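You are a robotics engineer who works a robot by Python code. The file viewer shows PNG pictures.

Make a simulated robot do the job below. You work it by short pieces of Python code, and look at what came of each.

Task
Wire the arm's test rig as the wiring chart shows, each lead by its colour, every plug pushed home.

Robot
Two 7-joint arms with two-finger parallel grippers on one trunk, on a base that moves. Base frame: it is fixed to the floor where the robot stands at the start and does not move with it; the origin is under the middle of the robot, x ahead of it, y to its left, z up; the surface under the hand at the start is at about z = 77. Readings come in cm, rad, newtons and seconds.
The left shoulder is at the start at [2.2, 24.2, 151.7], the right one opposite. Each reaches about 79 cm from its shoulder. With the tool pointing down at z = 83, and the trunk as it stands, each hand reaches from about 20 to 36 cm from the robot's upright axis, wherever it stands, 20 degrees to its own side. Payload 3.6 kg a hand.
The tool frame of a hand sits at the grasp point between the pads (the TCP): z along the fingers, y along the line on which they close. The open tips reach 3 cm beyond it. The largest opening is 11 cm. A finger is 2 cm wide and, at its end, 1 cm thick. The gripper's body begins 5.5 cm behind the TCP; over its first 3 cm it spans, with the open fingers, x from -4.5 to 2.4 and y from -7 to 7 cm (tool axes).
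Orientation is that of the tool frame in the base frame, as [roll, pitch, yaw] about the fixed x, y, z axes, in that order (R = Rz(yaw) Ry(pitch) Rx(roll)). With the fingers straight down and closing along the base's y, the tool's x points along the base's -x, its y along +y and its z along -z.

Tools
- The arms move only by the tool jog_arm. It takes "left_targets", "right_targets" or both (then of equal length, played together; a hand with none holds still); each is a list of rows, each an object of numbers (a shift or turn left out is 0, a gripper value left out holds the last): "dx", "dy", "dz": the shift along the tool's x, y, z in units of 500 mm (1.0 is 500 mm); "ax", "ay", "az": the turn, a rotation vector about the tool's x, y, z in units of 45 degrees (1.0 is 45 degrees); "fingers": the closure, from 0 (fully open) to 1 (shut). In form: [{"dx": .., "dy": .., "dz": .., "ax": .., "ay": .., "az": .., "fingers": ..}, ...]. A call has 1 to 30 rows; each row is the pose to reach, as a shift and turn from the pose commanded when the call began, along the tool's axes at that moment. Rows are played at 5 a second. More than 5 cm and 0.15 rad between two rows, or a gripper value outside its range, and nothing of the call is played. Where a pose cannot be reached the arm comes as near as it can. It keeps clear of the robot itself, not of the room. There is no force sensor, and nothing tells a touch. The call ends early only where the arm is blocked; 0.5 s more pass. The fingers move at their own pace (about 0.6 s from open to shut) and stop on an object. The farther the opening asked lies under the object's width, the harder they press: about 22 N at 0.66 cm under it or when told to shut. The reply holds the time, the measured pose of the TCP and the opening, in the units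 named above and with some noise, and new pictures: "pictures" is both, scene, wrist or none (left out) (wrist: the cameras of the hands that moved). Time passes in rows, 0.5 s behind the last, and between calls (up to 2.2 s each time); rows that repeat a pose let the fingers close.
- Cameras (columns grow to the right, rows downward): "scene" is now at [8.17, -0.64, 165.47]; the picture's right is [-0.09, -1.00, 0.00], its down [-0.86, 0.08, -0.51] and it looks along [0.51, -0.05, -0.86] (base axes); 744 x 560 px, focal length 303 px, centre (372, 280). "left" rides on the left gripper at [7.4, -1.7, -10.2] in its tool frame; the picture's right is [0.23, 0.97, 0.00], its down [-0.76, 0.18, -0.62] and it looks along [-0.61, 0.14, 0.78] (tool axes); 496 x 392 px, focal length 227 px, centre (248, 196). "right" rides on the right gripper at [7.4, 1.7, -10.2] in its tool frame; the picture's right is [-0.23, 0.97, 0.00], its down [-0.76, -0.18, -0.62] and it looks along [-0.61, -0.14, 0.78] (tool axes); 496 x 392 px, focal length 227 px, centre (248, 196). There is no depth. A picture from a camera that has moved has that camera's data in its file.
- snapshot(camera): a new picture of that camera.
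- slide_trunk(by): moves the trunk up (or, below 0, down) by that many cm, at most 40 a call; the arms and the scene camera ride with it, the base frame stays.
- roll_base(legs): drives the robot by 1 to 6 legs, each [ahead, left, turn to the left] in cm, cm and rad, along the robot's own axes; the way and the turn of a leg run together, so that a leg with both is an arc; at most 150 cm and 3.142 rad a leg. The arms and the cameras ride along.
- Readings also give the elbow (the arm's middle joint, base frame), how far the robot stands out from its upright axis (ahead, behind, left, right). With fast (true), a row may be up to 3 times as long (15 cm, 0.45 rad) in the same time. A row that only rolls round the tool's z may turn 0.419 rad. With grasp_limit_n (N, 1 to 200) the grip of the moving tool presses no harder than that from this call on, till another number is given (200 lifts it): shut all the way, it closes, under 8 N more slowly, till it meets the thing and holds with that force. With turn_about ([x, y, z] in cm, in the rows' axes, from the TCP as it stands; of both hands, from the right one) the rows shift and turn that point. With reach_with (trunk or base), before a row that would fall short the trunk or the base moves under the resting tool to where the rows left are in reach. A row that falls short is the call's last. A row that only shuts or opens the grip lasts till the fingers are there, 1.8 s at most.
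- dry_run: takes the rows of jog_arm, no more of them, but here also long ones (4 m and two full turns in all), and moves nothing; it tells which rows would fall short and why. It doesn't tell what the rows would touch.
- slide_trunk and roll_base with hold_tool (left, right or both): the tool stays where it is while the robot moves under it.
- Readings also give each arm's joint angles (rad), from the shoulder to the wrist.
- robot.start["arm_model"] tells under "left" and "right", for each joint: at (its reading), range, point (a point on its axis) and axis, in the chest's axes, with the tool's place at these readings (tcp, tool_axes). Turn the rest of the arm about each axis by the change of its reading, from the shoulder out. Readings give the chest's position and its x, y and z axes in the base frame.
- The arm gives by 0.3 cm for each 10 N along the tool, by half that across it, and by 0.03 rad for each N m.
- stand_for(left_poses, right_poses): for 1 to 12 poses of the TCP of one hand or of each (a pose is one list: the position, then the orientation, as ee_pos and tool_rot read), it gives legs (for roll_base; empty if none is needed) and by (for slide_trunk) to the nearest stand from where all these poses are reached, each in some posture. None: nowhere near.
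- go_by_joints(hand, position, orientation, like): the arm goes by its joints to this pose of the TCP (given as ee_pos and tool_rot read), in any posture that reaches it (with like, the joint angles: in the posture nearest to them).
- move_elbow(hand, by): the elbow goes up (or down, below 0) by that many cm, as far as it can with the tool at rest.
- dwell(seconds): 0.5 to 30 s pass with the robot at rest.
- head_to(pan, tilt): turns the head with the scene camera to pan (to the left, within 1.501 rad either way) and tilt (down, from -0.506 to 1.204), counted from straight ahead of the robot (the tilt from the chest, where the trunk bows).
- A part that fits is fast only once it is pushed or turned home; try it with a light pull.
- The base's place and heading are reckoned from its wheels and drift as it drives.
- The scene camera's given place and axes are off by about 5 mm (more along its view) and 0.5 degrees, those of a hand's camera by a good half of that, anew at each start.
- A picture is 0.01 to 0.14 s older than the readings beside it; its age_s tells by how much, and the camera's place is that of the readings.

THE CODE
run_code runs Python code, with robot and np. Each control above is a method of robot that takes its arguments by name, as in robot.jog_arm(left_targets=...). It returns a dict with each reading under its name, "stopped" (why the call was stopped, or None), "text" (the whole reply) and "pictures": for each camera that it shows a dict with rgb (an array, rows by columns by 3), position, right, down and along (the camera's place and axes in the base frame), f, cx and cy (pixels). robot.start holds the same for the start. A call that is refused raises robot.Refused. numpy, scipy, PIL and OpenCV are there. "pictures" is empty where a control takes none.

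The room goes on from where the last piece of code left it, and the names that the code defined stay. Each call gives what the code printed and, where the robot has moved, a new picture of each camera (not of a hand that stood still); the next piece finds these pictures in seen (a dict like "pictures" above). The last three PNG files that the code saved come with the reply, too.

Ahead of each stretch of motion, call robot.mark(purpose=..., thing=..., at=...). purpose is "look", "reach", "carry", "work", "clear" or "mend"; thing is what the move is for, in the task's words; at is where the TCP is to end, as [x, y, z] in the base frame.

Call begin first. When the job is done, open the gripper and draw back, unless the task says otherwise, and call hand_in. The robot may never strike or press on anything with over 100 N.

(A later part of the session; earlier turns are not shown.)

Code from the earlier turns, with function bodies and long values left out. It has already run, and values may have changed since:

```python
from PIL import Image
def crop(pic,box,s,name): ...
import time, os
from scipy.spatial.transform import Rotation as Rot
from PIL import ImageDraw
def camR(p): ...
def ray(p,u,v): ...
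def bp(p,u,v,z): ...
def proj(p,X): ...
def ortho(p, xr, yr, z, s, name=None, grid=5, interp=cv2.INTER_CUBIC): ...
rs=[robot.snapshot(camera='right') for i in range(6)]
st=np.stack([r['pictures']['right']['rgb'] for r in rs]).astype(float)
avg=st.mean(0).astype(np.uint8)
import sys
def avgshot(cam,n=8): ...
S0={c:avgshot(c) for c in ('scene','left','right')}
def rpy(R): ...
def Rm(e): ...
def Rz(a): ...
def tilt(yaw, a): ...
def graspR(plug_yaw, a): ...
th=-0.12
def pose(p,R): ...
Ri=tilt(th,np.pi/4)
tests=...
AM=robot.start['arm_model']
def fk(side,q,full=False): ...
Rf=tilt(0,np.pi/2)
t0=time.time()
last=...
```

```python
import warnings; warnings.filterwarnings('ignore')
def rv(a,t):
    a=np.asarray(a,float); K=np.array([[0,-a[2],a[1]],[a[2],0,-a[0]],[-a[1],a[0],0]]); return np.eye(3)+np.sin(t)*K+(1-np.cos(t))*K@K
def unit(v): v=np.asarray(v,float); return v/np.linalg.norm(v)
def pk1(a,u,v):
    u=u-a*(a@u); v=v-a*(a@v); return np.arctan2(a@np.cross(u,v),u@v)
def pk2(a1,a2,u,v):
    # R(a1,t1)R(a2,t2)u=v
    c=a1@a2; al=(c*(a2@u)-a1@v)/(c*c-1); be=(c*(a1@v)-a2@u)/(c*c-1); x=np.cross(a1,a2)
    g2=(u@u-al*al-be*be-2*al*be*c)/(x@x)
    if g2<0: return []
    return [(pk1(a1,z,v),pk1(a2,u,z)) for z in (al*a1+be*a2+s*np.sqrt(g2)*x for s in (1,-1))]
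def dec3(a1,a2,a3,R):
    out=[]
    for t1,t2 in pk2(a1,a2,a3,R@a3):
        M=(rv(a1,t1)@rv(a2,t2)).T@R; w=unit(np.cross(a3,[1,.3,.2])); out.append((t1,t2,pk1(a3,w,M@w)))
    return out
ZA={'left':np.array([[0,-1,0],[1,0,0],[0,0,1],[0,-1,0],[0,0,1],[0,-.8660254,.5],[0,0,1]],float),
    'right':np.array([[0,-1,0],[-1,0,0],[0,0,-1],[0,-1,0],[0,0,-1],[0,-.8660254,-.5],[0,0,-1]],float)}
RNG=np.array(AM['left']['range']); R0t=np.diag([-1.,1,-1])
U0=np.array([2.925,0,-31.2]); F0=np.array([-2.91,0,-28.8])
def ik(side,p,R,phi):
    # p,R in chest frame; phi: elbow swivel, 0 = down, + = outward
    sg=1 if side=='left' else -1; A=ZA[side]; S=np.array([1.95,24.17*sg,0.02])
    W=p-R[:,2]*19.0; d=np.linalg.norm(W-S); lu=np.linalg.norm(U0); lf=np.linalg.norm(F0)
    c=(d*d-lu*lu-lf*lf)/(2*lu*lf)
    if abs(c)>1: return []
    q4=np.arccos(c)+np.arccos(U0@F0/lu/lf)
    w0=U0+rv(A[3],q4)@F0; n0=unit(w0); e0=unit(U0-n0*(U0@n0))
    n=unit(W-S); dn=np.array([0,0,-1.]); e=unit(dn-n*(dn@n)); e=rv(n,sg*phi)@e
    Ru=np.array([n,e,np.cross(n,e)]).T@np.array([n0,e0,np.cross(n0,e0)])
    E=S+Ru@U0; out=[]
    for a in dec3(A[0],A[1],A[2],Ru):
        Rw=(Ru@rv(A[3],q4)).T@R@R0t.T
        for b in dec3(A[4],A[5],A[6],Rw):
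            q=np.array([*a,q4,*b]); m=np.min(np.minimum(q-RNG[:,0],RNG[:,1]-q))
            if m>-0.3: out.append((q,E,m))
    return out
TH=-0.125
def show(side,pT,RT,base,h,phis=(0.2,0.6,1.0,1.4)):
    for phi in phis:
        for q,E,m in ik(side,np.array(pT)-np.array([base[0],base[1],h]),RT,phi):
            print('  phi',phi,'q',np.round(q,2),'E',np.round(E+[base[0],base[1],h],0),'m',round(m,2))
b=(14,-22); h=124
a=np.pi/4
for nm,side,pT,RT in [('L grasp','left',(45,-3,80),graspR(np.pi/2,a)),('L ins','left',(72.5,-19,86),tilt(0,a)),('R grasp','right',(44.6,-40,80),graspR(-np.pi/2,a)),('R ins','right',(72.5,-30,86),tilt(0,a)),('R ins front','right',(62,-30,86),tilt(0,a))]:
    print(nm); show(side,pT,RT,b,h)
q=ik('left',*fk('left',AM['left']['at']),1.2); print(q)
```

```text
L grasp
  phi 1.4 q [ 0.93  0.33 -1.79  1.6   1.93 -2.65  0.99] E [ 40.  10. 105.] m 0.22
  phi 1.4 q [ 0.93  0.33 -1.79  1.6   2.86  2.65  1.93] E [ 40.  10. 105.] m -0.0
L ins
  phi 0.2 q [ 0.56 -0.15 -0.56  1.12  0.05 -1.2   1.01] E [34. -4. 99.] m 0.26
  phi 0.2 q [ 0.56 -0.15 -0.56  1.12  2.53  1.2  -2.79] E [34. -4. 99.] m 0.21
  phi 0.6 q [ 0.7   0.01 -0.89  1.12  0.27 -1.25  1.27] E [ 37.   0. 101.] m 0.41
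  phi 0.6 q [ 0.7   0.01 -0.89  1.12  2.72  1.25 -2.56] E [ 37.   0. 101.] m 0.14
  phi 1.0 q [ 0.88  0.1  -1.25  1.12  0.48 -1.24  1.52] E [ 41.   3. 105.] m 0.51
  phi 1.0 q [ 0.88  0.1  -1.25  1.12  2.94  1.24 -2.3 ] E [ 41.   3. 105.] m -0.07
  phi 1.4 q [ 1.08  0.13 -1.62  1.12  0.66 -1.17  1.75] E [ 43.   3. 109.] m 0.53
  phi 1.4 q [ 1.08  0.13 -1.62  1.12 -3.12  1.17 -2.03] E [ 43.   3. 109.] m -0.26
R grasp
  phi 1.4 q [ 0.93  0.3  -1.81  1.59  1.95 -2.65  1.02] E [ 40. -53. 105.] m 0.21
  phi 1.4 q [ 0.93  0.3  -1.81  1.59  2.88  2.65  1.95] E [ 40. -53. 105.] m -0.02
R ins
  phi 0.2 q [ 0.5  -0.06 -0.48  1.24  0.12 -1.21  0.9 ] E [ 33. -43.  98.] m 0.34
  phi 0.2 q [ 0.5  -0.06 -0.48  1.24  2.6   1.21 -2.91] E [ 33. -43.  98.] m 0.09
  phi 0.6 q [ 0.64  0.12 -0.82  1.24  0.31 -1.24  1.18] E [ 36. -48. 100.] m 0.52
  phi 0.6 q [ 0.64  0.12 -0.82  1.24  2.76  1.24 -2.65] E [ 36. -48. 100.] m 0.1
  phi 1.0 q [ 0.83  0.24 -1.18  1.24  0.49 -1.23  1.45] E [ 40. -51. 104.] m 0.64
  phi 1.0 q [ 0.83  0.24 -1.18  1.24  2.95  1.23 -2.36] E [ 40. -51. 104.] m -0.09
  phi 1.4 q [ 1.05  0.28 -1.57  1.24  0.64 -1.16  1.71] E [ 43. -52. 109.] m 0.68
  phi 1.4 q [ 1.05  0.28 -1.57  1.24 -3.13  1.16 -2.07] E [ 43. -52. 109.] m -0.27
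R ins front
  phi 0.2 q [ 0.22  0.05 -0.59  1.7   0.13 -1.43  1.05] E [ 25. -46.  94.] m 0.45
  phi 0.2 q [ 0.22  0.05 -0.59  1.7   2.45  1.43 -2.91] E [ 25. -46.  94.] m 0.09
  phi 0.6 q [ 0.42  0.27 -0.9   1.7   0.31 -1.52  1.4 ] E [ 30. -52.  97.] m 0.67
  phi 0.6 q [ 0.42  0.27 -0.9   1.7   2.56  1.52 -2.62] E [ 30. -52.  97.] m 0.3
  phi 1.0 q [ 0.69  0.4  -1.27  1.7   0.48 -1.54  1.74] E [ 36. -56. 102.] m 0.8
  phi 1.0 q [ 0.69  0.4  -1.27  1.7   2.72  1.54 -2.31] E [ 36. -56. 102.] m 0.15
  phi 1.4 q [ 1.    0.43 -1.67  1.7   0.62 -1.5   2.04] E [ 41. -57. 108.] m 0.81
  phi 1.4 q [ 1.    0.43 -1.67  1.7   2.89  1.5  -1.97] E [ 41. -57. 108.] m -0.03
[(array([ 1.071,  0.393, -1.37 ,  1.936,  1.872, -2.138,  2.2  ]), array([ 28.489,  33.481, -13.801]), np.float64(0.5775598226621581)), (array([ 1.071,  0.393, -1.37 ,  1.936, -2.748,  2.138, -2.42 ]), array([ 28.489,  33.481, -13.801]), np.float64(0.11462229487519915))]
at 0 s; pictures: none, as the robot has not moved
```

```python
def best(side,pT,RT,base,h,phis=np.arange(0.1,2.21,0.1),branch=-1):
    out=[]
    for phi in phis:
        for q,E,m in ik(side,np.array(pT)-np.array([base[0],base[1],h]),RT,phi):
            if q[5]*branch>0 and m>0: out.append((phi,m,q,E+[base[0],base[1],h]))
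    return out
for a in (35,45):
  for h in (120,128,136):
    print('tilt',a,'h',h,' rows dx, cols dy=10,15,20,25,30,40: min phi with margin>.3')
    for dx in (26,32,38,44):
        row=[]
        for dy in (10,15,20,25,30,40):
            o=[v for v in best('left',(dx,dy,79.6),graspR(np.pi/2,np.radians(a)),(0,0),h) if v[1]>0.3]
            row.append('%.1f-%.1f'%(o[0][0],o[-1][0]) if o else '   -   ')
        print('  ',dx,row)
```

```text
tilt 35 h 120  rows dx, cols dy=10,15,20,25,30,40: min phi with margin>.3
   26 ['1.4-1.9', '1.4-1.9', '1.5-1.9', '1.5-1.9', '1.4-1.9', '0.1-2.0']
   32 ['1.4-2.0', '1.4-2.0', '1.4-1.9', '1.4-1.9', '1.4-2.0', '0.1-2.0']
   38 ['1.3-2.0', '1.3-2.0', '1.3-2.0', '1.3-2.0', '0.1-2.0', '0.1-2.1']
   44 ['1.0-2.1', '1.1-2.1', '0.1-2.1', '0.1-2.1', '0.1-2.1', '0.1-2.1']
tilt 35 h 128  rows dx, cols dy=10,15,20,25,30,40: min phi with margin>.3
   26 ['1.1-1.7', '1.1-1.8', '1.1-1.8', '0.1-1.8', '0.1-1.9', '0.1-2.1']
   32 ['0.9-1.9', '0.1-1.9', '0.1-1.9', '0.1-1.9', '0.1-2.0', '0.1-2.1']
   38 ['0.4-1.9', '0.2-2.0', '0.1-2.0', '0.1-2.0', '0.1-2.0', '0.1-2.1']
   44 ['   -   ', '0.4-2.0', '0.2-2.0', '0.1-2.1', '0.1-2.1', '0.1-2.2']
tilt 35 h 136  rows dx, cols dy=10,15,20,25,30,40: min phi with margin>.3
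   26 ['0.1-1.7', '0.1-1.7', '0.1-1.8', '0.1-1.8', '0.1-2.0', '0.1-2.2']
   32 ['0.4-1.6', '0.1-1.8', '0.1-1.9', '0.1-1.9', '0.1-2.0', '0.1-2.2']
   38 ['   -   ', '0.4-1.9', '0.1-2.0', '0.1-2.0', '0.1-2.1', '0.1-2.2']
   44 ['   -   ', '   -   ', '   -   ', '0.1-2.1', '0.1-2.1', '0.1-2.2']
tilt 45 h 120  rows dx, cols dy=10,15,20,25,30,40: min phi with margin>.3
   26 ['1.6-1.9', '1.6-1.8', '1.6-1.8', '1.7-1.8', '1.7-1.9', '0.1-2.0']
   32 ['1.6-1.9', '1.6-1.9', '1.6-1.9', '1.6-1.9', '1.6-2.0', '0.1-2.0']
   38 ['1.5-1.9', '1.6-2.0', '1.6-2.0', '1.5-2.0', '0.1-2.0', '0.1-2.1']
   44 ['1.2-1.4', '1.3-2.0', '1.4-2.1', '0.1-2.1', '0.1-2.1', '0.1-2.1']
tilt 45 h 128  rows dx, cols dy=10,15,20,25,30,40: min phi with margin>.3
   26 ['1.3-1.7', '1.3-1.7', '1.4-1.8', '0.1-1.8', '0.1-1.9', '0.1-2.1']
   32 ['1.2-1.7', '1.3-1.8', '0.1-1.9', '0.1-1.9', '0.1-2.0', '0.1-2.1']
   38 ['   -   ', '0.3-1.9', '0.1-2.0', '0.1-2.0', '0.1-2.0', '0.1-2.1']
   44 ['   -   ', '   -   ', '0.3-2.0', '0.1-2.0', '0.1-2.1', '0.1-2.2']
tilt 45 h 136  rows dx, cols dy=10,15,20,25,30,40: min phi with margin>.3
   26 ['0.5-1.2', '0.1-1.7', '0.1-1.7', '0.1-1.8', '0.1-1.9', '0.1-2.2']
   32 ['   -   ', '0.3-1.8', '0.1-1.8', '0.1-1.9', '0.1-2.0', '0.1-2.2']
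   38 ['   -   ', '   -   ', '0.4-1.9', '0.1-2.0', '0.1-2.0', '0.1-2.2']
   44 ['   -   ', '   -   ', '   -   ', '   -   ', '   -   ', '   -   ']
at 0 s; pictures: none, as the robot has not moved
```

```python
LOG=[]; ST={}
def upd(r):
    global last
    if 'left_ee_pos' in r or 'right_ee_pos' in r:
        ST.update({k:v for k,v in r.items() if k not in('pictures','text')}); LOG.append({k:v for k,v in r.items() if k not in('pictures',)})
    if r.get('stopped'): print('STOPPED',r['stopped'])
    return r
upd(robot.start)
robot.mark(purpose='reach',thing='red lead',at=[44.5,-7,88])
r=upd(robot.slide_trunk(by=-22)); print(r['text'])
S1={c:avgshot(c) for c in ('scene','left','right')}
```

```text
time: 3.2
left_ee_pos: [34.37, 5.27, 99.94]
left_tool_rot: [3.14, 0.0, -3.141]
left_finger_gap: 11.0
left_joint angles: [1.48, 0.401, -1.758, 2.018, 1.843, -1.693, 2.164]
left_elbow: [33.84, 33.67, 124.36]
right_ee_pos: [33.7, -29.89, 89.83]
right_tool_rot: [3.139, -0.024, 3.14]
right_finger_gap: 11.01
right_joint angles: [0.103, -0.105, 0.271, 2.032, 1.168, -2.862, 0.97]
right_elbow: [8.43, -21.3, 98.58]
trunk travel left (down, up): [-41.0, 35.3]
robot x, y, heading: [0.43, -0.08, 0.0]
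stands out: [41.4, 27.0, 39.8, 36.9]
chest position: [2.53, 0.06, 129.68]
chest axes: [[0.9977, 0.0, -0.0672], [0.0, 1.0, 0.0002], [0.0672, -0.0002, 0.9977]]
head pan, tilt: [-0.091, 1.031]
at 3 s; pictures: scene, right, left
```

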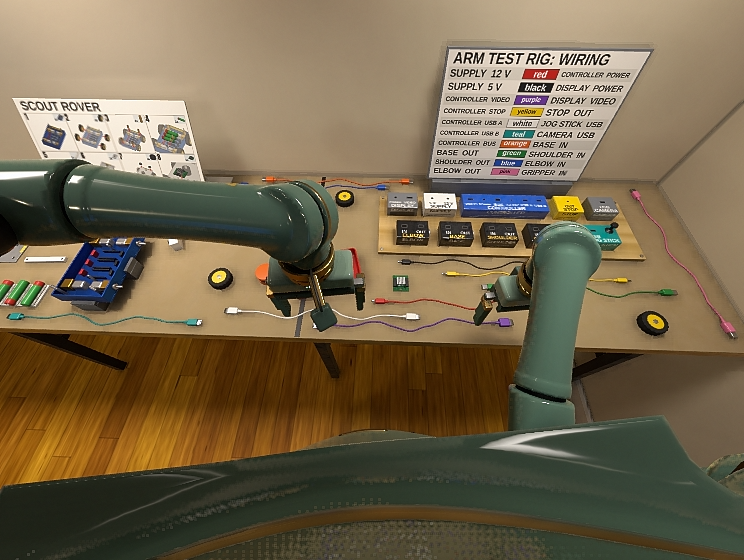

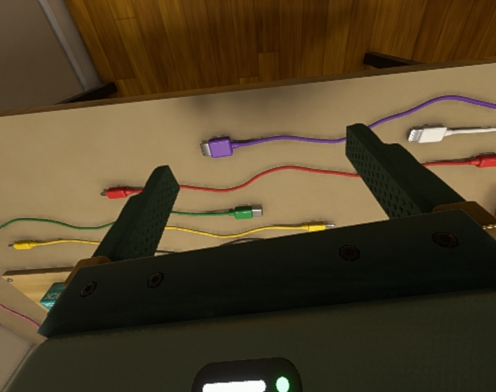

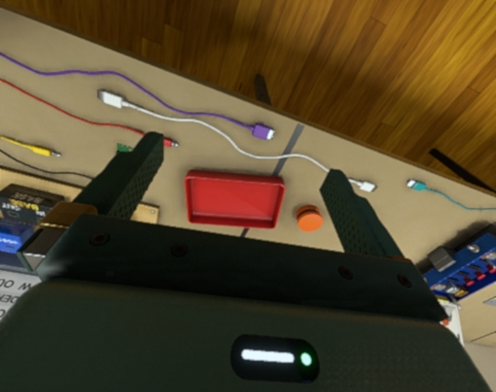

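```python
crop(S1['scene'],(370,180,650,265),5.5,'a.png')
crop(S1['right'],(80,100,496,260),3.7,'b.png')
crop(S1['left'],(0,60,496,220),3,'c.png')
for c in S1: print({a:b for a,b in S1[c].items() if a!='rgb'})
```

```text
{'position': array([ 11.06,  -0.66, 143.32]), 'right': array([-0.091, -0.996, -0.   ]), 'down': array([-0.855,  0.078, -0.513]), 'along': array([ 0.511, -0.047, -0.859]), 'f': 302.6, 'cx': 372.0, 'cy': 280.0, 'age_s': 0.026}
{'position': array([ 26.95,   3.33, 110.17]), 'right': array([-0.228,  0.974,  0.   ]), 'down': array([0.762, 0.178, 0.623]), 'along': array([ 0.606,  0.142, -0.782]), 'f': 226.8, 'cx': 248.0, 'cy': 196.0, 'age_s': 0.034}
{'position': array([ 26.54, -28.13, 100.29]), 'right': array([ 0.226,  0.974, -0.003]), 'down': array([ 0.776, -0.178,  0.605]), 'along': array([ 0.588, -0.139, -0.797]), 'f': 226.8, 'cx': 248.0, 'cy': 196.0, 'age_s': 0.037}
at 3 s; pictures: a.png, b.png, c.png
```

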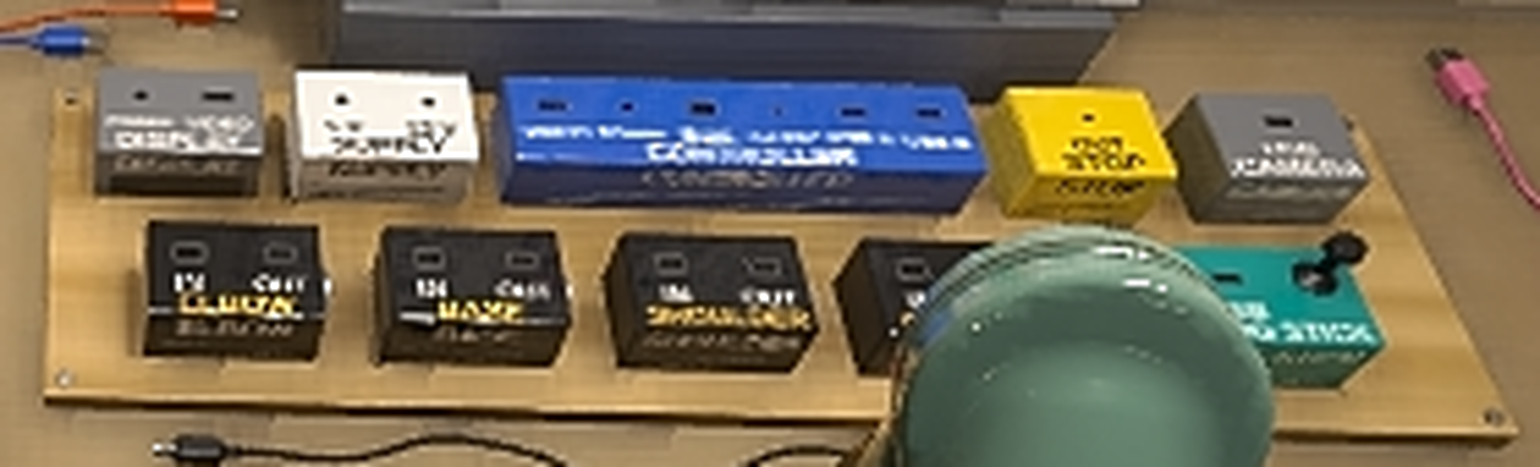

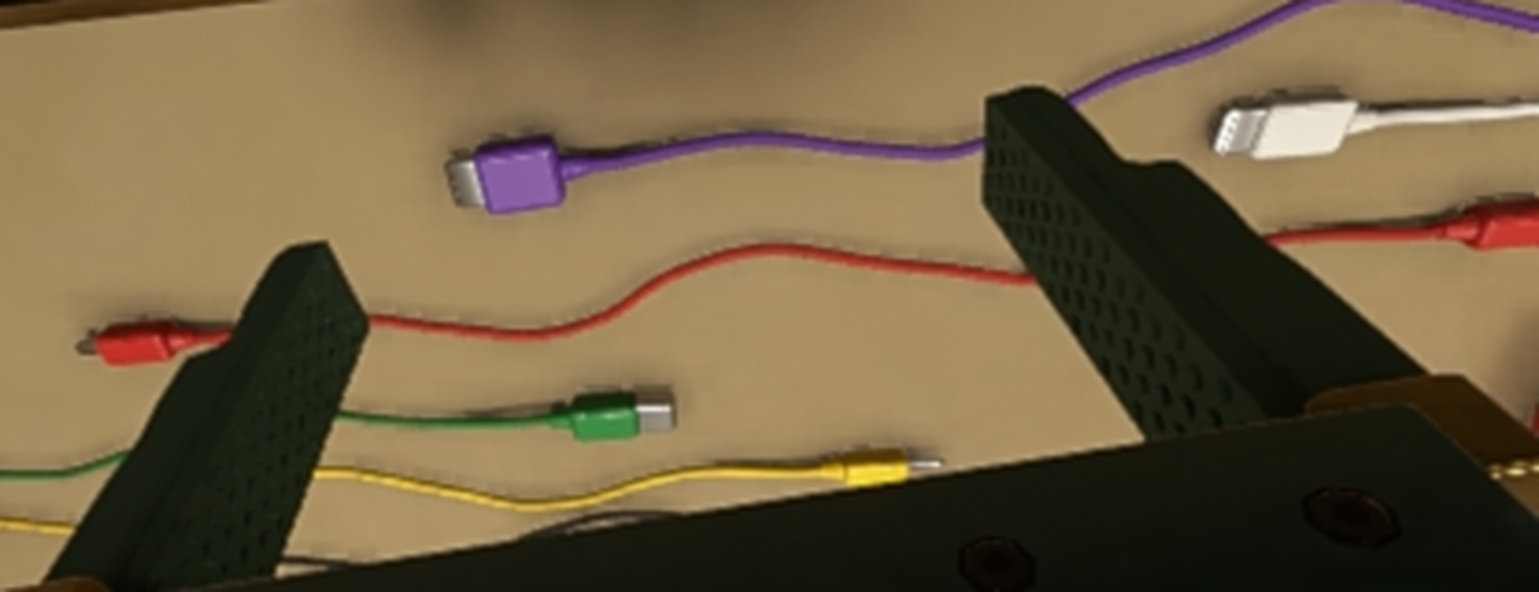

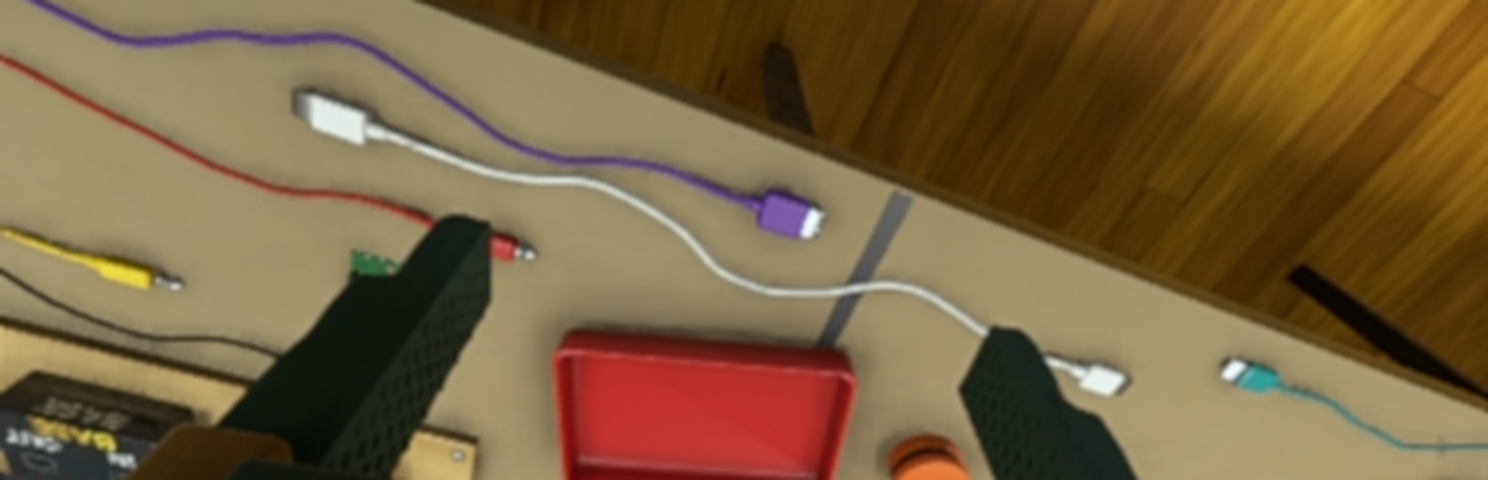

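```python
def base(): return np.array(ST['robot x, y, heading'],float)
def leg_to(x,y,h):
    b=base(); d=Rz(-b[2])[:2,:2]@(np.array([x,y])-b[:2]); t=h-b[2]
    if abs(t)>1e-6: d=Rz(-t/2)[:2,:2]@d*(t/2)/np.sin(t/2)
    return [float(d[0]),float(d[1]),float(t)]
tg=Rz(TH)@[14,-21.5,0]; L=leg_to(tg[0],tg[1],TH); print(L)
r=upd(robot.roll_base(legs=[L])); print(r['text'])
S2={c:avgshot(c) for c in ('scene','left','right')}
```

```text
[12.203576126081566, -22.293977109113275, -0.125]
time: 5.7
left_ee_pos: [45.05, -22.25, 99.97]
left_tool_rot: [-3.14, -0.002, 3.01]
left_finger_gap: 11.0
left_joint angles: [1.478, 0.403, -1.758, 2.018, 1.843, -1.695, 2.162]
left_elbow: [47.97, 5.96, 124.21]
right_ee_pos: [39.85, -56.77, 89.84]
right_tool_rot: [-3.14, -0.032, 3.011]
right_finger_gap: 11.01
right_joint angles: [0.108, -0.11, 0.269, 2.026, 1.162, -2.871, 0.974]
right_elbow: [16.06, -45.17, 98.46]
trunk travel left (down, up): [-41.0, 35.3]
robot x, y, heading: [10.1, -22.84, -0.132]
stands out: [41.4, 31.5, 39.9, 36.8]
chest position: [12.61, -23.24, 129.72]
chest axes: [[0.9891, -0.1307, -0.0673], [0.131, 0.9914, -0.0003], [0.0667, -0.0085, 0.9977]]
head pan, tilt: [-0.091, 1.031]
at 6 s; pictures: scene, right, left
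```

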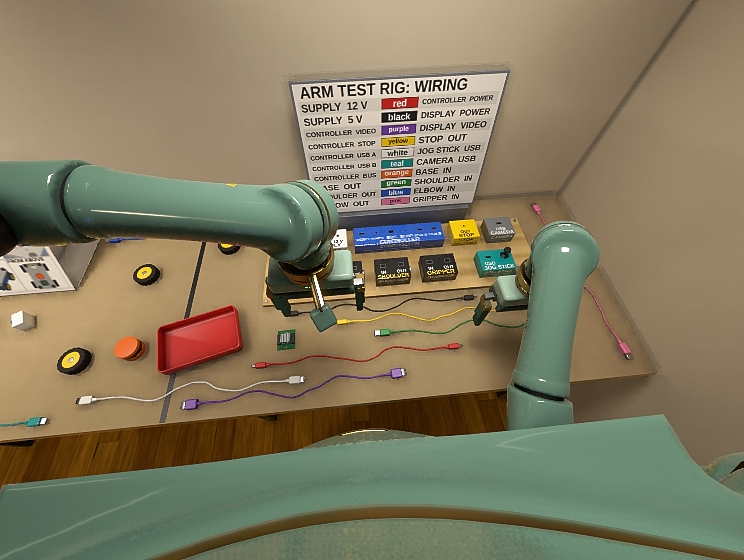

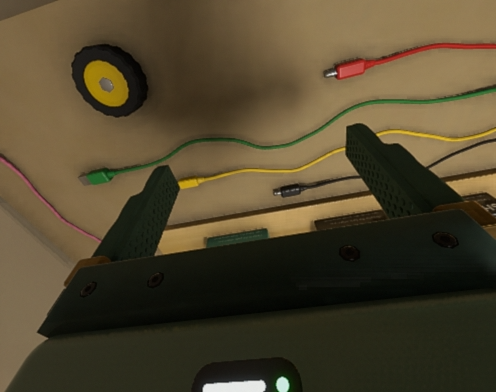

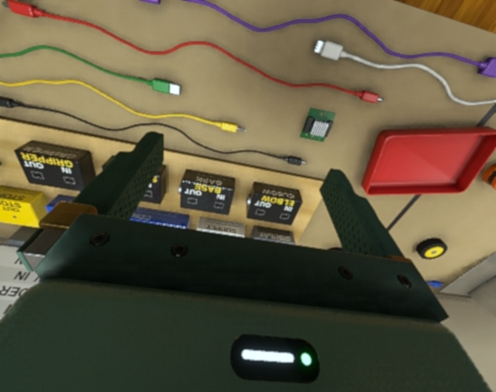

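```python
def gridcrop(p,box,s,step=10):
    rgb=p['rgb'] if isinstance(p,dict) else p
    im=Image.fromarray(rgb).crop(box).resize((int((box[2]-box[0])*s),int((box[3]-box[1])*s)),Image.BICUBIC); d=ImageDraw.Draw(im)
    for u in range(-(-box[0]//step)*step,box[2],step): d.line([((u-box[0])*s,0),((u-box[0])*s,5)],fill=(0,255,255)); d.text(((u-box[0])*s+2,4),str(u),fill=(0,255,255))
    for v in range(-(-box[1]//step)*step,box[3],step): d.line([(0,(v-box[1])*s),(5,(v-box[1])*s)],fill=(0,255,255)); d.text((6,(v-box[1])*s-4),str(v),fill=(0,255,255))
    return im
def sheet(ims,name,cols=None):
    cols=cols or len(ims); w=max(i.width for i in ims); h=max(i.height for i in ims); rows=-(-len(ims)//cols)
    S=Image.new('RGB',(w*cols,h*rows))
    for k,i in enumerate(ims): S.paste(i,((k%cols)*w,(k//cols)*h))
    S.save(name)
def around(p,X,r,s):
    u,v=np.round(proj(p,X)).astype(int); return gridcrop(p,(int(u-r),int(v-r*0.6),int(u+r),int(v+r*0.6)),s)
sheet([gridcrop(S2['right'],(315,50,385,90),10),gridcrop(S2['right'],(262,170,332,210),10),gridcrop(S1['right'],(190,128,260,168),10),gridcrop(S1['right'],(210,192,280,232),10),gridcrop(S2['left'],(335,75,405,115),10),gridcrop(S2['left'],(125,65,195,105),10)],'a.png',2)
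ortho(S2['left'],(32,80),(-60,10),77.5,20,'b.png')
ortho(S2['right'],(25,60),(-90,-20),77.5,20,'c.png')
```

```text
at 6 s; pictures: a.png, b.png, c.png
```

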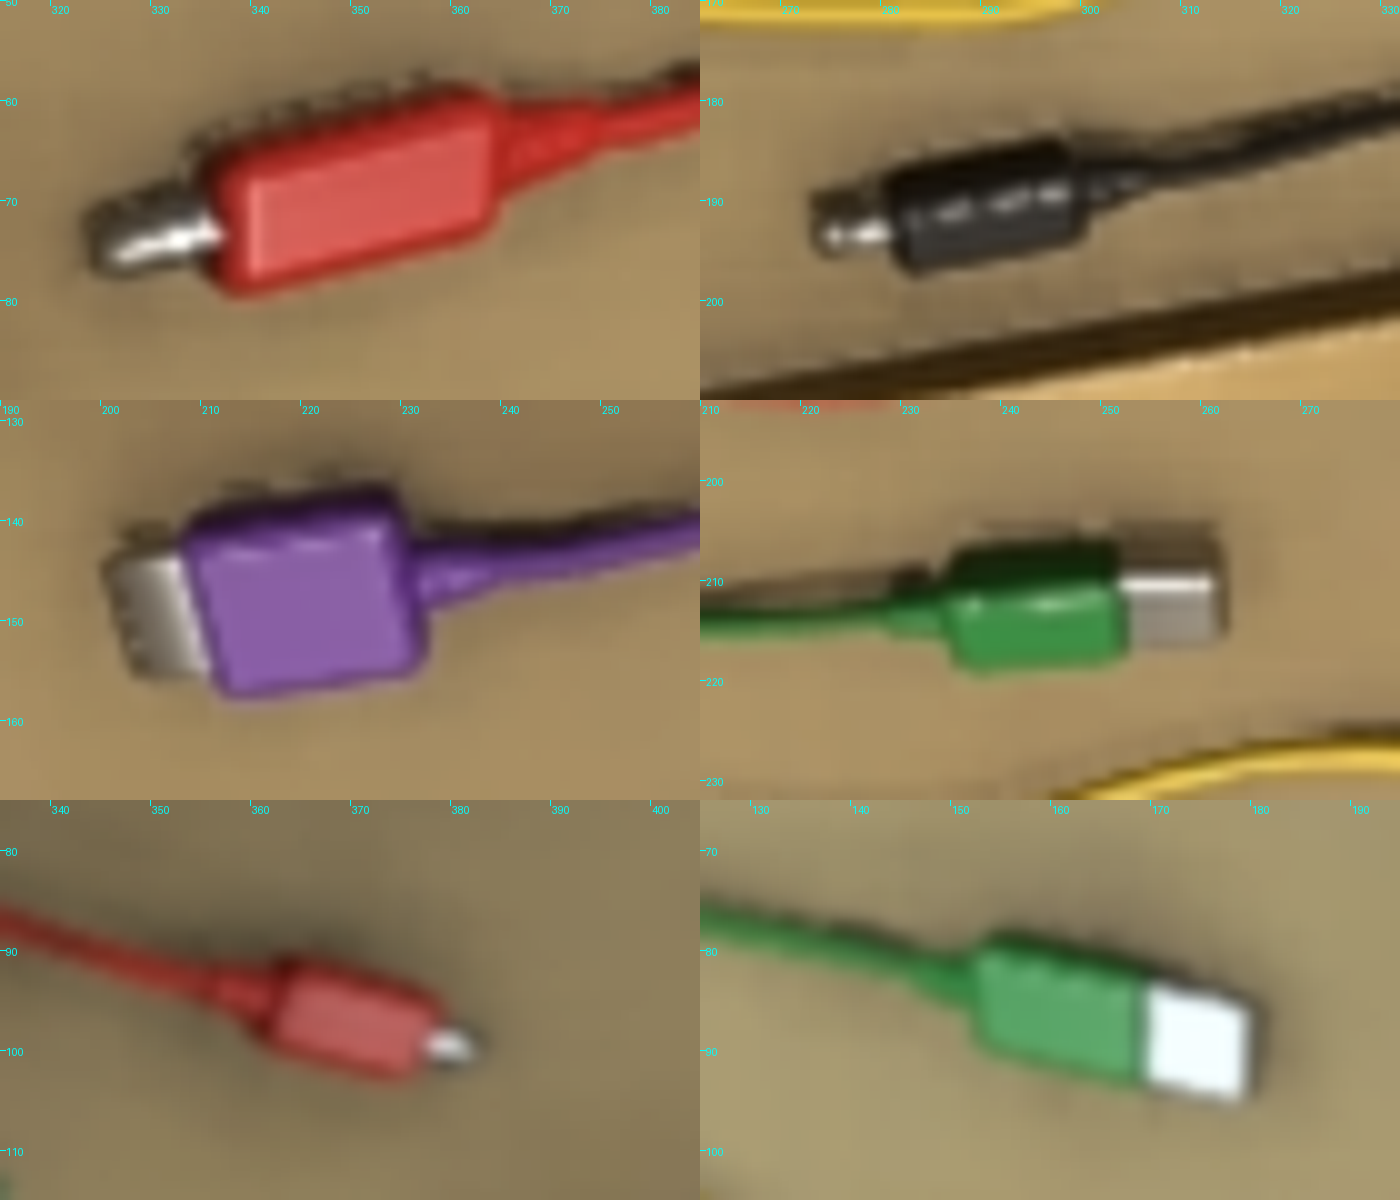

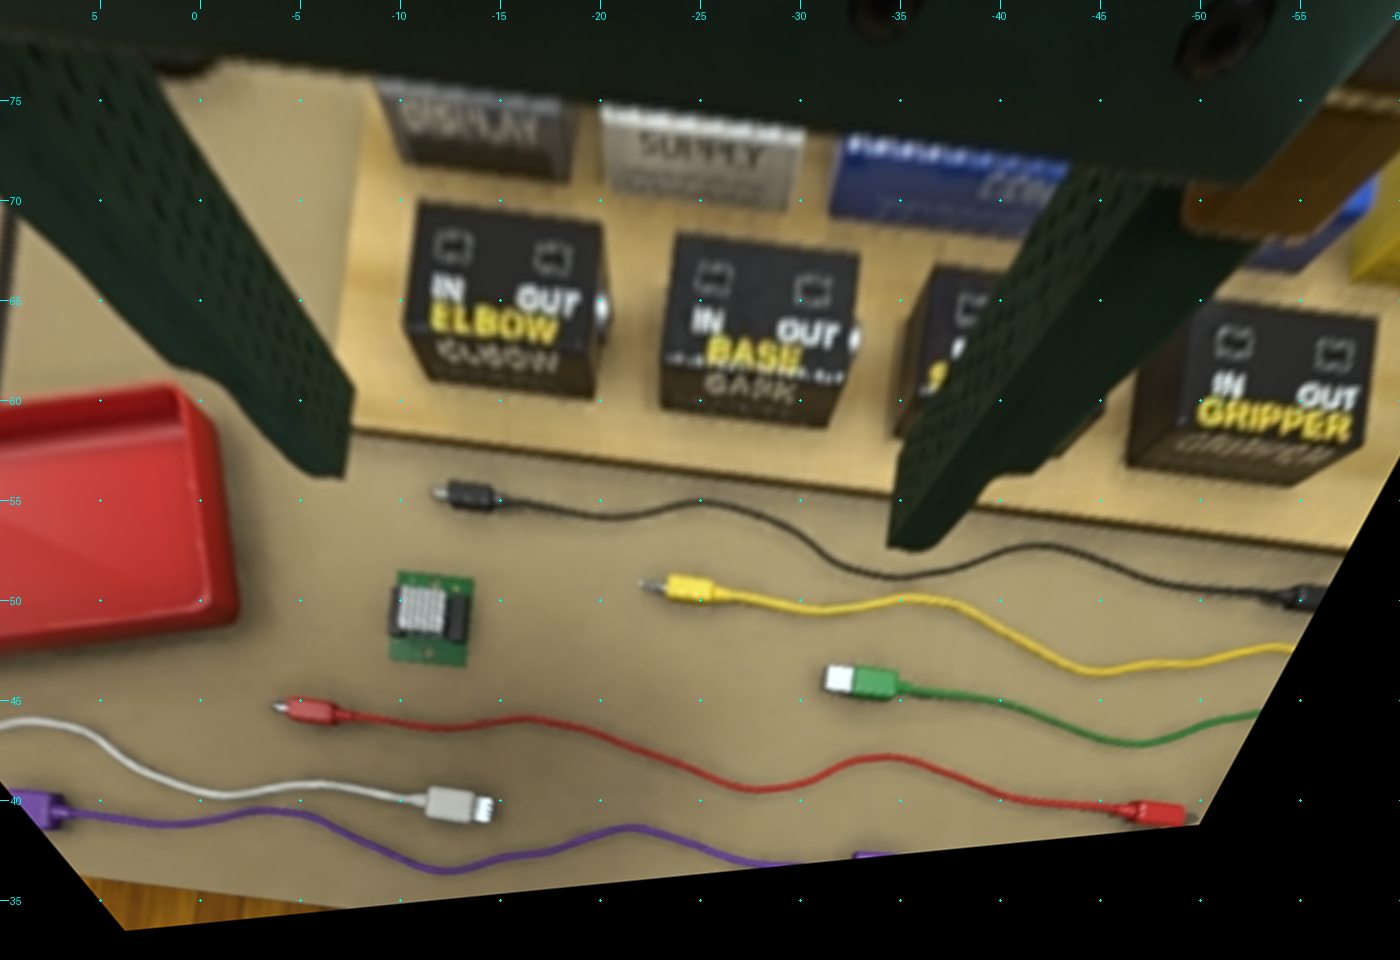

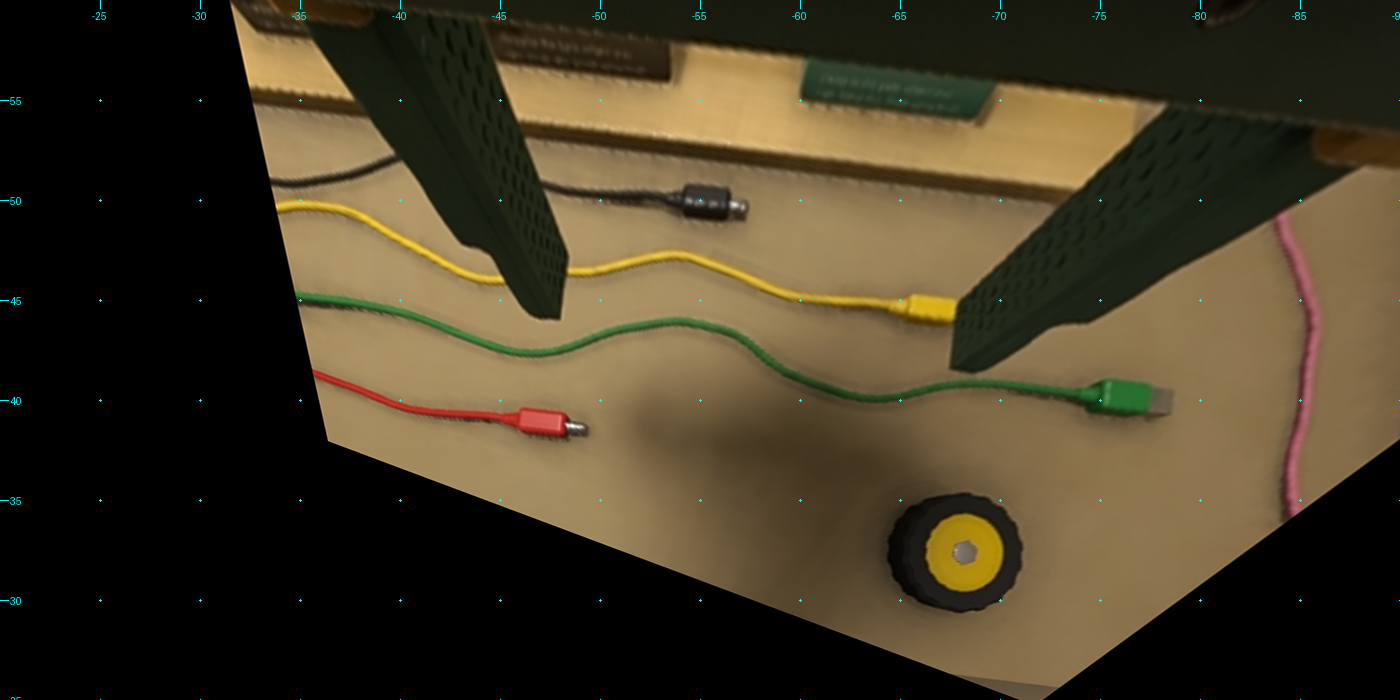

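```python
for S,L_ in zip((S0,S1,S2),LOG):
    for s in ('left','right'):
        R=Rm(L_[s+'_tool_rot']); p=np.array(L_[s+'_ee_pos']); c=S[s]
        C=np.array(L_['chest axes']).T; pf,Rf_=fk(s,L_[s+'_joint angles']); pf=C@pf+L_['chest position']
        print(s,R.T@(c['position']-p),Rot.from_matrix(R.T@camR(c)).as_rotvec().round(4),'fk-read',pf-p,Rot.from_matrix(C@Rf_@R.T).as_rotvec().round(4))
src=r'''
import numpy as np, cv2
from scipy.spatial import ConvexHull
from scipy.optimize import least_squares
from scipy.spatial.transform import Rotation as Rot
_topo={}
def _faces(key,V):
    if key not in _topo:
        h=ConvexHull(V); F=[]; used=[]
        for eq in h.equations:
            if any(np.allclose(eq,e,atol=1e-6) for e in used): continue
            used.append(eq); idx=np.where(np.abs(V@eq[:3]+eq[3])<1e-6)[0]
            c=V[idx].mean(0); a=V[idx[0]]-c; b=np.cross(eq[:3],a)
            F.append(idx[np.argsort(np.arctan2((V[idx]-c)@b,(V[idx]-c)@a))])
        _topo[key]=(F,np.array(used)[:,:3])
    return _topo[key]
def rbox(x0,x1,w,t,r):
    V=[]; k=np.sqrt(.5)
    for sx in(-1,1):
      for sy in(-1,1):
        for sz in(-1,1):
            s=np.array([sx,sy,sz]); c=np.array([(x0+x1)/2,0,0])+s*(np.array([(x1-x0)/2,w/2,t/2])-r)
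            for d in np.eye(3): V.append(c+s*(d+(1-d)*0.414)*r)
    V=np.array(V); return V,_faces('rbox',V)
def cyl(x0,x1,d0,d1):
    a=np.arange(12)*np.pi/6; k=1.012
    V=np.array([[x,k*d/2*np.cos(t),k*d/2*np.sin(t)] for x,d in((x0,d0),(x1,d1)) for t in a])
    if 'cyl' not in _topo: _faces('cyl',np.array([[x,np.cos(t),np.sin(t)] for x in(0,1) for t in a]))
    return V,_topo['cyl']
def plug_parts(D):
    # origin: centre of the body's front face; x toward the nose, y width, z thickness
    L,W,T,nl,nw,nt=[D[k] for k in('L','W','T','nl','nw','nt')]
    P=[cyl(-L-2.2,-L-0.9,D['cd'],D['cd']),cyl(-L-0.9,-L,D['cd']+.08,D.get('rd',.62)),rbox(-L,0,W,T,D.get('r',.18))]
    P.append(cyl(0,nl,nw,nw) if D['round'] else rbox(0,nl,nw,nt,.05))
    return P
def render(cam,parts,p,R,box,ss=6):
    x0,y0,x1,y1=box; w,h=x1-x0,y1-y0
    ids=np.zeros((h*ss,w*ss),np.uint8); cl=R.T@(cam['p']-p); info=[(-1,None)]
    order=sorted(range(len(parts)),key=lambda i:-max(parts[i][0][:,0].min()-cl[0],cl[0]-parts[i][0][:,0].max(),0))
    for i in order:
        V,(F,N)=parts[i]; q=(V@R.T+p-cam['p'])@cam['R']
        uv=(np.stack([cam['cx']+cam['f']*q[:,0]/q[:,2]-x0,cam['cy']+cam['f']*q[:,1]/q[:,2]-y0],1)*ss-.5)
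        uv=np.round(uv*16).astype(np.int32)
        for f,n in zip(F,N):
            if n@(cl-V[f[0]])>0:
                cv2.fillConvexPoly(ids,uv[f],len(info),8,4); info.append((i,n))
    pix=(np.arange(h*ss)[:,None]//ss*w+np.arange(w*ss)[None]//ss)
    cov=np.bincount((pix*len(info)+ids).ravel(),minlength=w*h*len(info)).reshape(h*w,-1)/ss**2
    return cov,info
def basis(cov,info,box,sig,shadow=True):
    w,h=box[2]-box[0],box[3]-box[1]; Wt=np.zeros((len(info),1+3*7)); Wt[0,0]=1
    for k,(i,n) in enumerate(info):
        if i<0: continue
        g=max(i-1,0); Wt[k,1+7*g]=1; Wt[k,2+7*g:8+7*g]=np.r_[np.maximum(n,0),np.maximum(-n,0)]**2*.7
    B=(cov@Wt).reshape(h,w,-1).astype(np.float32); bg=B[...,0]
    yy,xx=np.mgrid[-1:1:h*1j,-1:1:w*1j].astype(np.float32); ex=[bg*xx,bg*yy]
    if shadow:
        for s in (2.,5.):
            sh=cv2.GaussianBlur(1-bg,(0,0),s); ex.append(bg*sh)
        gy,gx=np.gradient(cv2.GaussianBlur(1-bg,(0,0),3.5)); ex+=[bg*gx*5,bg*gy*5]
    B=np.concatenate([B,np.stack(ex,-1)],-1)
    return cv2.GaussianBlur(B,(0,0),sig),cv2.GaussianBlur(1-bg,(0,0),sig)
def cproj(cam,X):
    q=(np.asarray(X,float)-cam['p'])@cam['R']
    return np.stack([cam['cx']+cam['f']*q[...,0]/q[...,2],cam['cy']+cam['f']*q[...,1]/q[...,2]],-1)
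class View:
    def __init__(s,cam,D,p,R,pad=4,mask=None,shadow=True,xmin=None):
        s.cam=cam; s.shadow=shadow
        xm=-D['L']-.5 if xmin is None else xmin
        V=np.array([[x,y*D['W']/2,z*D['T']/2] for x in(xm,D['nl']) for y in(-1,1) for z in(-1,1)])
        uv=cproj(cam,V@R.T+p); H,W=cam['rgb'].shape[:2]
        s.box=(int(max(uv[:,0].min()-pad-3,0)),int(max(uv[:,1].min()-pad-3,0)),int(min(uv[:,0].max()+pad+4,W)),int(min(uv[:,1].max()+pad+4,H)))
        b=s.box; s.I=cam['rgb'][b[1]:b[3],b[0]:b[2]].astype(np.float32)
        m=np.zeros(s.I.shape[:2],np.uint8); cv2.fillConvexPoly(m,cv2.convexHull(np.round(uv-b[:2]-.5).astype(np.int32)),1)
        m=cv2.dilate(m,cv2.getStructuringElement(cv2.MORPH_ELLIPSE,(2*pad+1,2*pad+1)))>0
        if mask is not None: m&=mask[b[1]:b[3],b[0]:b[2]]
        s.m=m; s.w=np.ones(m.sum()); s.pre=0.5
        s.I=cv2.GaussianBlur(s.I,(0,0),s.pre)
    def res(s,D,p,R,extra=0,img=False,cam=None):
        cam=cam or s.cam
        cov,info=render(cam,plug_parts(D),p,R,s.box); B,_=basis(cov,info,s.box,np.sqrt(s.cam['sig']**2+s.pre**2+extra**2),s.shadow)
        I=cv2.GaussianBlur(s.I,(0,0),extra) if extra else s.I
        A=B[s.m].astype(float)*s.w[:,None]; y=I[s.m]*s.w[:,None]
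        c=np.linalg.solve(A.T@A+.02*np.eye(A.shape[1]),A.T@y)
        if img: return I,B@c
        return (A@c-y).ravel()
    def reweight(s,D,p,R):
        s.w=np.ones(s.m.sum()); r=np.linalg.norm(s.res(D,p,R).reshape(-1,3),axis=1); k=2.5*np.median(r)+6
        s.w=1/np.sqrt(1+(r/k)**2)
def gn(fun,x0,steps,it=6,prior=None):
    x=np.array(x0,float); steps=np.array(steps,float); r=fun(x); lam=1e-3
    for k in range(it):
        J=np.stack([(fun(x+e*steps)-fun(x-e*steps))/2 for e in np.eye(len(x))],1); H=J.T@J; g=J.T@r; ok=False
        d=-np.linalg.solve(H+lam*np.diag(np.diag(H))+1e-9*np.eye(len(x)),g)
        for a in (1.5,1,.4):
            rn=fun(x+a*d*steps)
            if rn@rn<r@r: x=x+a*d*steps; r=rn; ok=True; break
        if not ok or np.abs(d).max()<.05: break
    return x,np.sqrt(np.mean(r**2))
'''
open('vis.py','w').write(src); exec(src)
SIG={'right':0.6,'left':0.95,'scene':0.45}
def orthonorm(M): u,_,v=np.linalg.svd(M); return u@v
def nomcam(pic,name): return dict(p=np.array(pic['position'],float),R=orthonorm(camR(pic)),f=pic['f'],cx=pic['cx'],cy=pic['cy'],rgb=pic['rgb'],sig=SIG[name],name=name)
DIM={'barrel':dict(L=2.2,W=1.1,T=1.1,nl=1.0,nw=.55,nt=.55,cd=.35,round=True),
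     'jack':dict(L=2.2,W=1.0,T=1.0,nl=1.4,nw=.35,nt=.35,cd=.35,round=True),
     'hdmi':dict(L=2.2,W=2.0,T=1.0,nl=.9,nw=1.4,nt=.45,cd=.38,round=False),
     'usb':dict(L=2.2,W=1.6,T=.8,nl=1.2,nw=1.2,nt=.45,cd=.35,round=False),
     'bus':dict(L=2.2,W=1.4,T=1.1,nl=1.4,nw=1.17,nt=.8,cd=.35,round=False)}
def overlay(v,D,p,R,s=8,cam=None):
    cam=cam or v.cam; b=v.box
    I,M=v.res(D,p,R,img=True,cam=cam); raw=v.cam['rgb'][b[1]:b[3],b[0]:b[2]]
    im=cv2.resize(raw,None,fx=s,fy=s,interpolation=cv2.INTER_CUBIC)
    for V,_ in plug_parts(D)[2:]:
        uv=(cproj(cam,V@R.T+p)-b[:2])*s-.5; cv2.polylines(im,[cv2.convexHull(np.round(uv).astype(np.int32))],True,(0,255,255),1)
    M=np.clip(M*v.m[...,None],0,255).astype(np.uint8)
    return Image.fromarray(np.hstack([im,cv2.resize(M,None,fx=s,fy=s,interpolation=cv2.INTER_CUBIC)]))
t0=time.time(); ims=[]
for pic,nm,kind,p0,yaw in [(S2['right'],'right','barrel',(38.7,-48.25,77.55),-1.7),(S2['right'],'right','barrel',(49.7,-56.4,77.55),-1.7),(S1['right'],'right','hdmi',(36.0,-34.6,77.5),-1.7),(S2['left'],'left','bus',(46,-32.7,77.55),1.45)]:
    cam=nomcam(pic,nm); D=DIM[kind]; v=View(cam,D,np.array(p0),Rz(yaw))
    x=np.array([p0[0],p0[1],yaw])
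    for ex in (1.5,0):
        x,e=gn(lambda x:v.res(D,np.array([x[0],x[1],p0[2]]),Rz(x[2]),ex),x,[.03,.03,.02])
    print(kind,x,e,time.time()-t0); ims.append(overlay(v,D,np.array([x[0],x[1],p0[2]]),Rz(x[2])))
sheet(ims,'a.png',2)
```

```text
left [  7.511  -1.829 -10.273] [-0.564 -0.451  1.288] fk-read [-0.186 -0.082  0.114] [-0.003 -0.    -0.001]
right [  7.519   1.85  -10.251] [-0.476 -0.604  1.724] fk-read [-0.346  0.114  0.008] [-0.     0.002  0.001]
left [  7.421  -1.919 -10.233] [-0.566 -0.451  1.287] fk-read [0.091 0.014 0.188] [-0.003 -0.001 -0.001]
right [  7.412   1.775 -10.281] [-0.479 -0.603  1.721] fk-read [-0.029  0.084  0.085] [0.002 0.001 0.002]
left [  7.496  -1.762 -10.102] [-0.57  -0.45   1.287] fk-read [-0.093  0.087  0.126] [ 0.001 -0.002 -0.002]
right [  7.503   1.462 -10.177] [-0.48  -0.601  1.722] fk-read [-0.215 -0.113  0.096] [ 0. -0. -0.]
barrel [ 38.677 -48.337  -1.693] 8.634737604956758 0.5079500675201416
barrel [ 49.611 -56.368  -1.695] 12.542349133980032 0.9258222579956055
hdmi [ 36.212 -34.523  -1.612] 9.723757155212633 1.2112443447113037
bus [ 45.88  -32.541   1.44 ] 6.134007235743804 1.379971981048584
at 6 s; pictures: none, as the robot has not moved
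```

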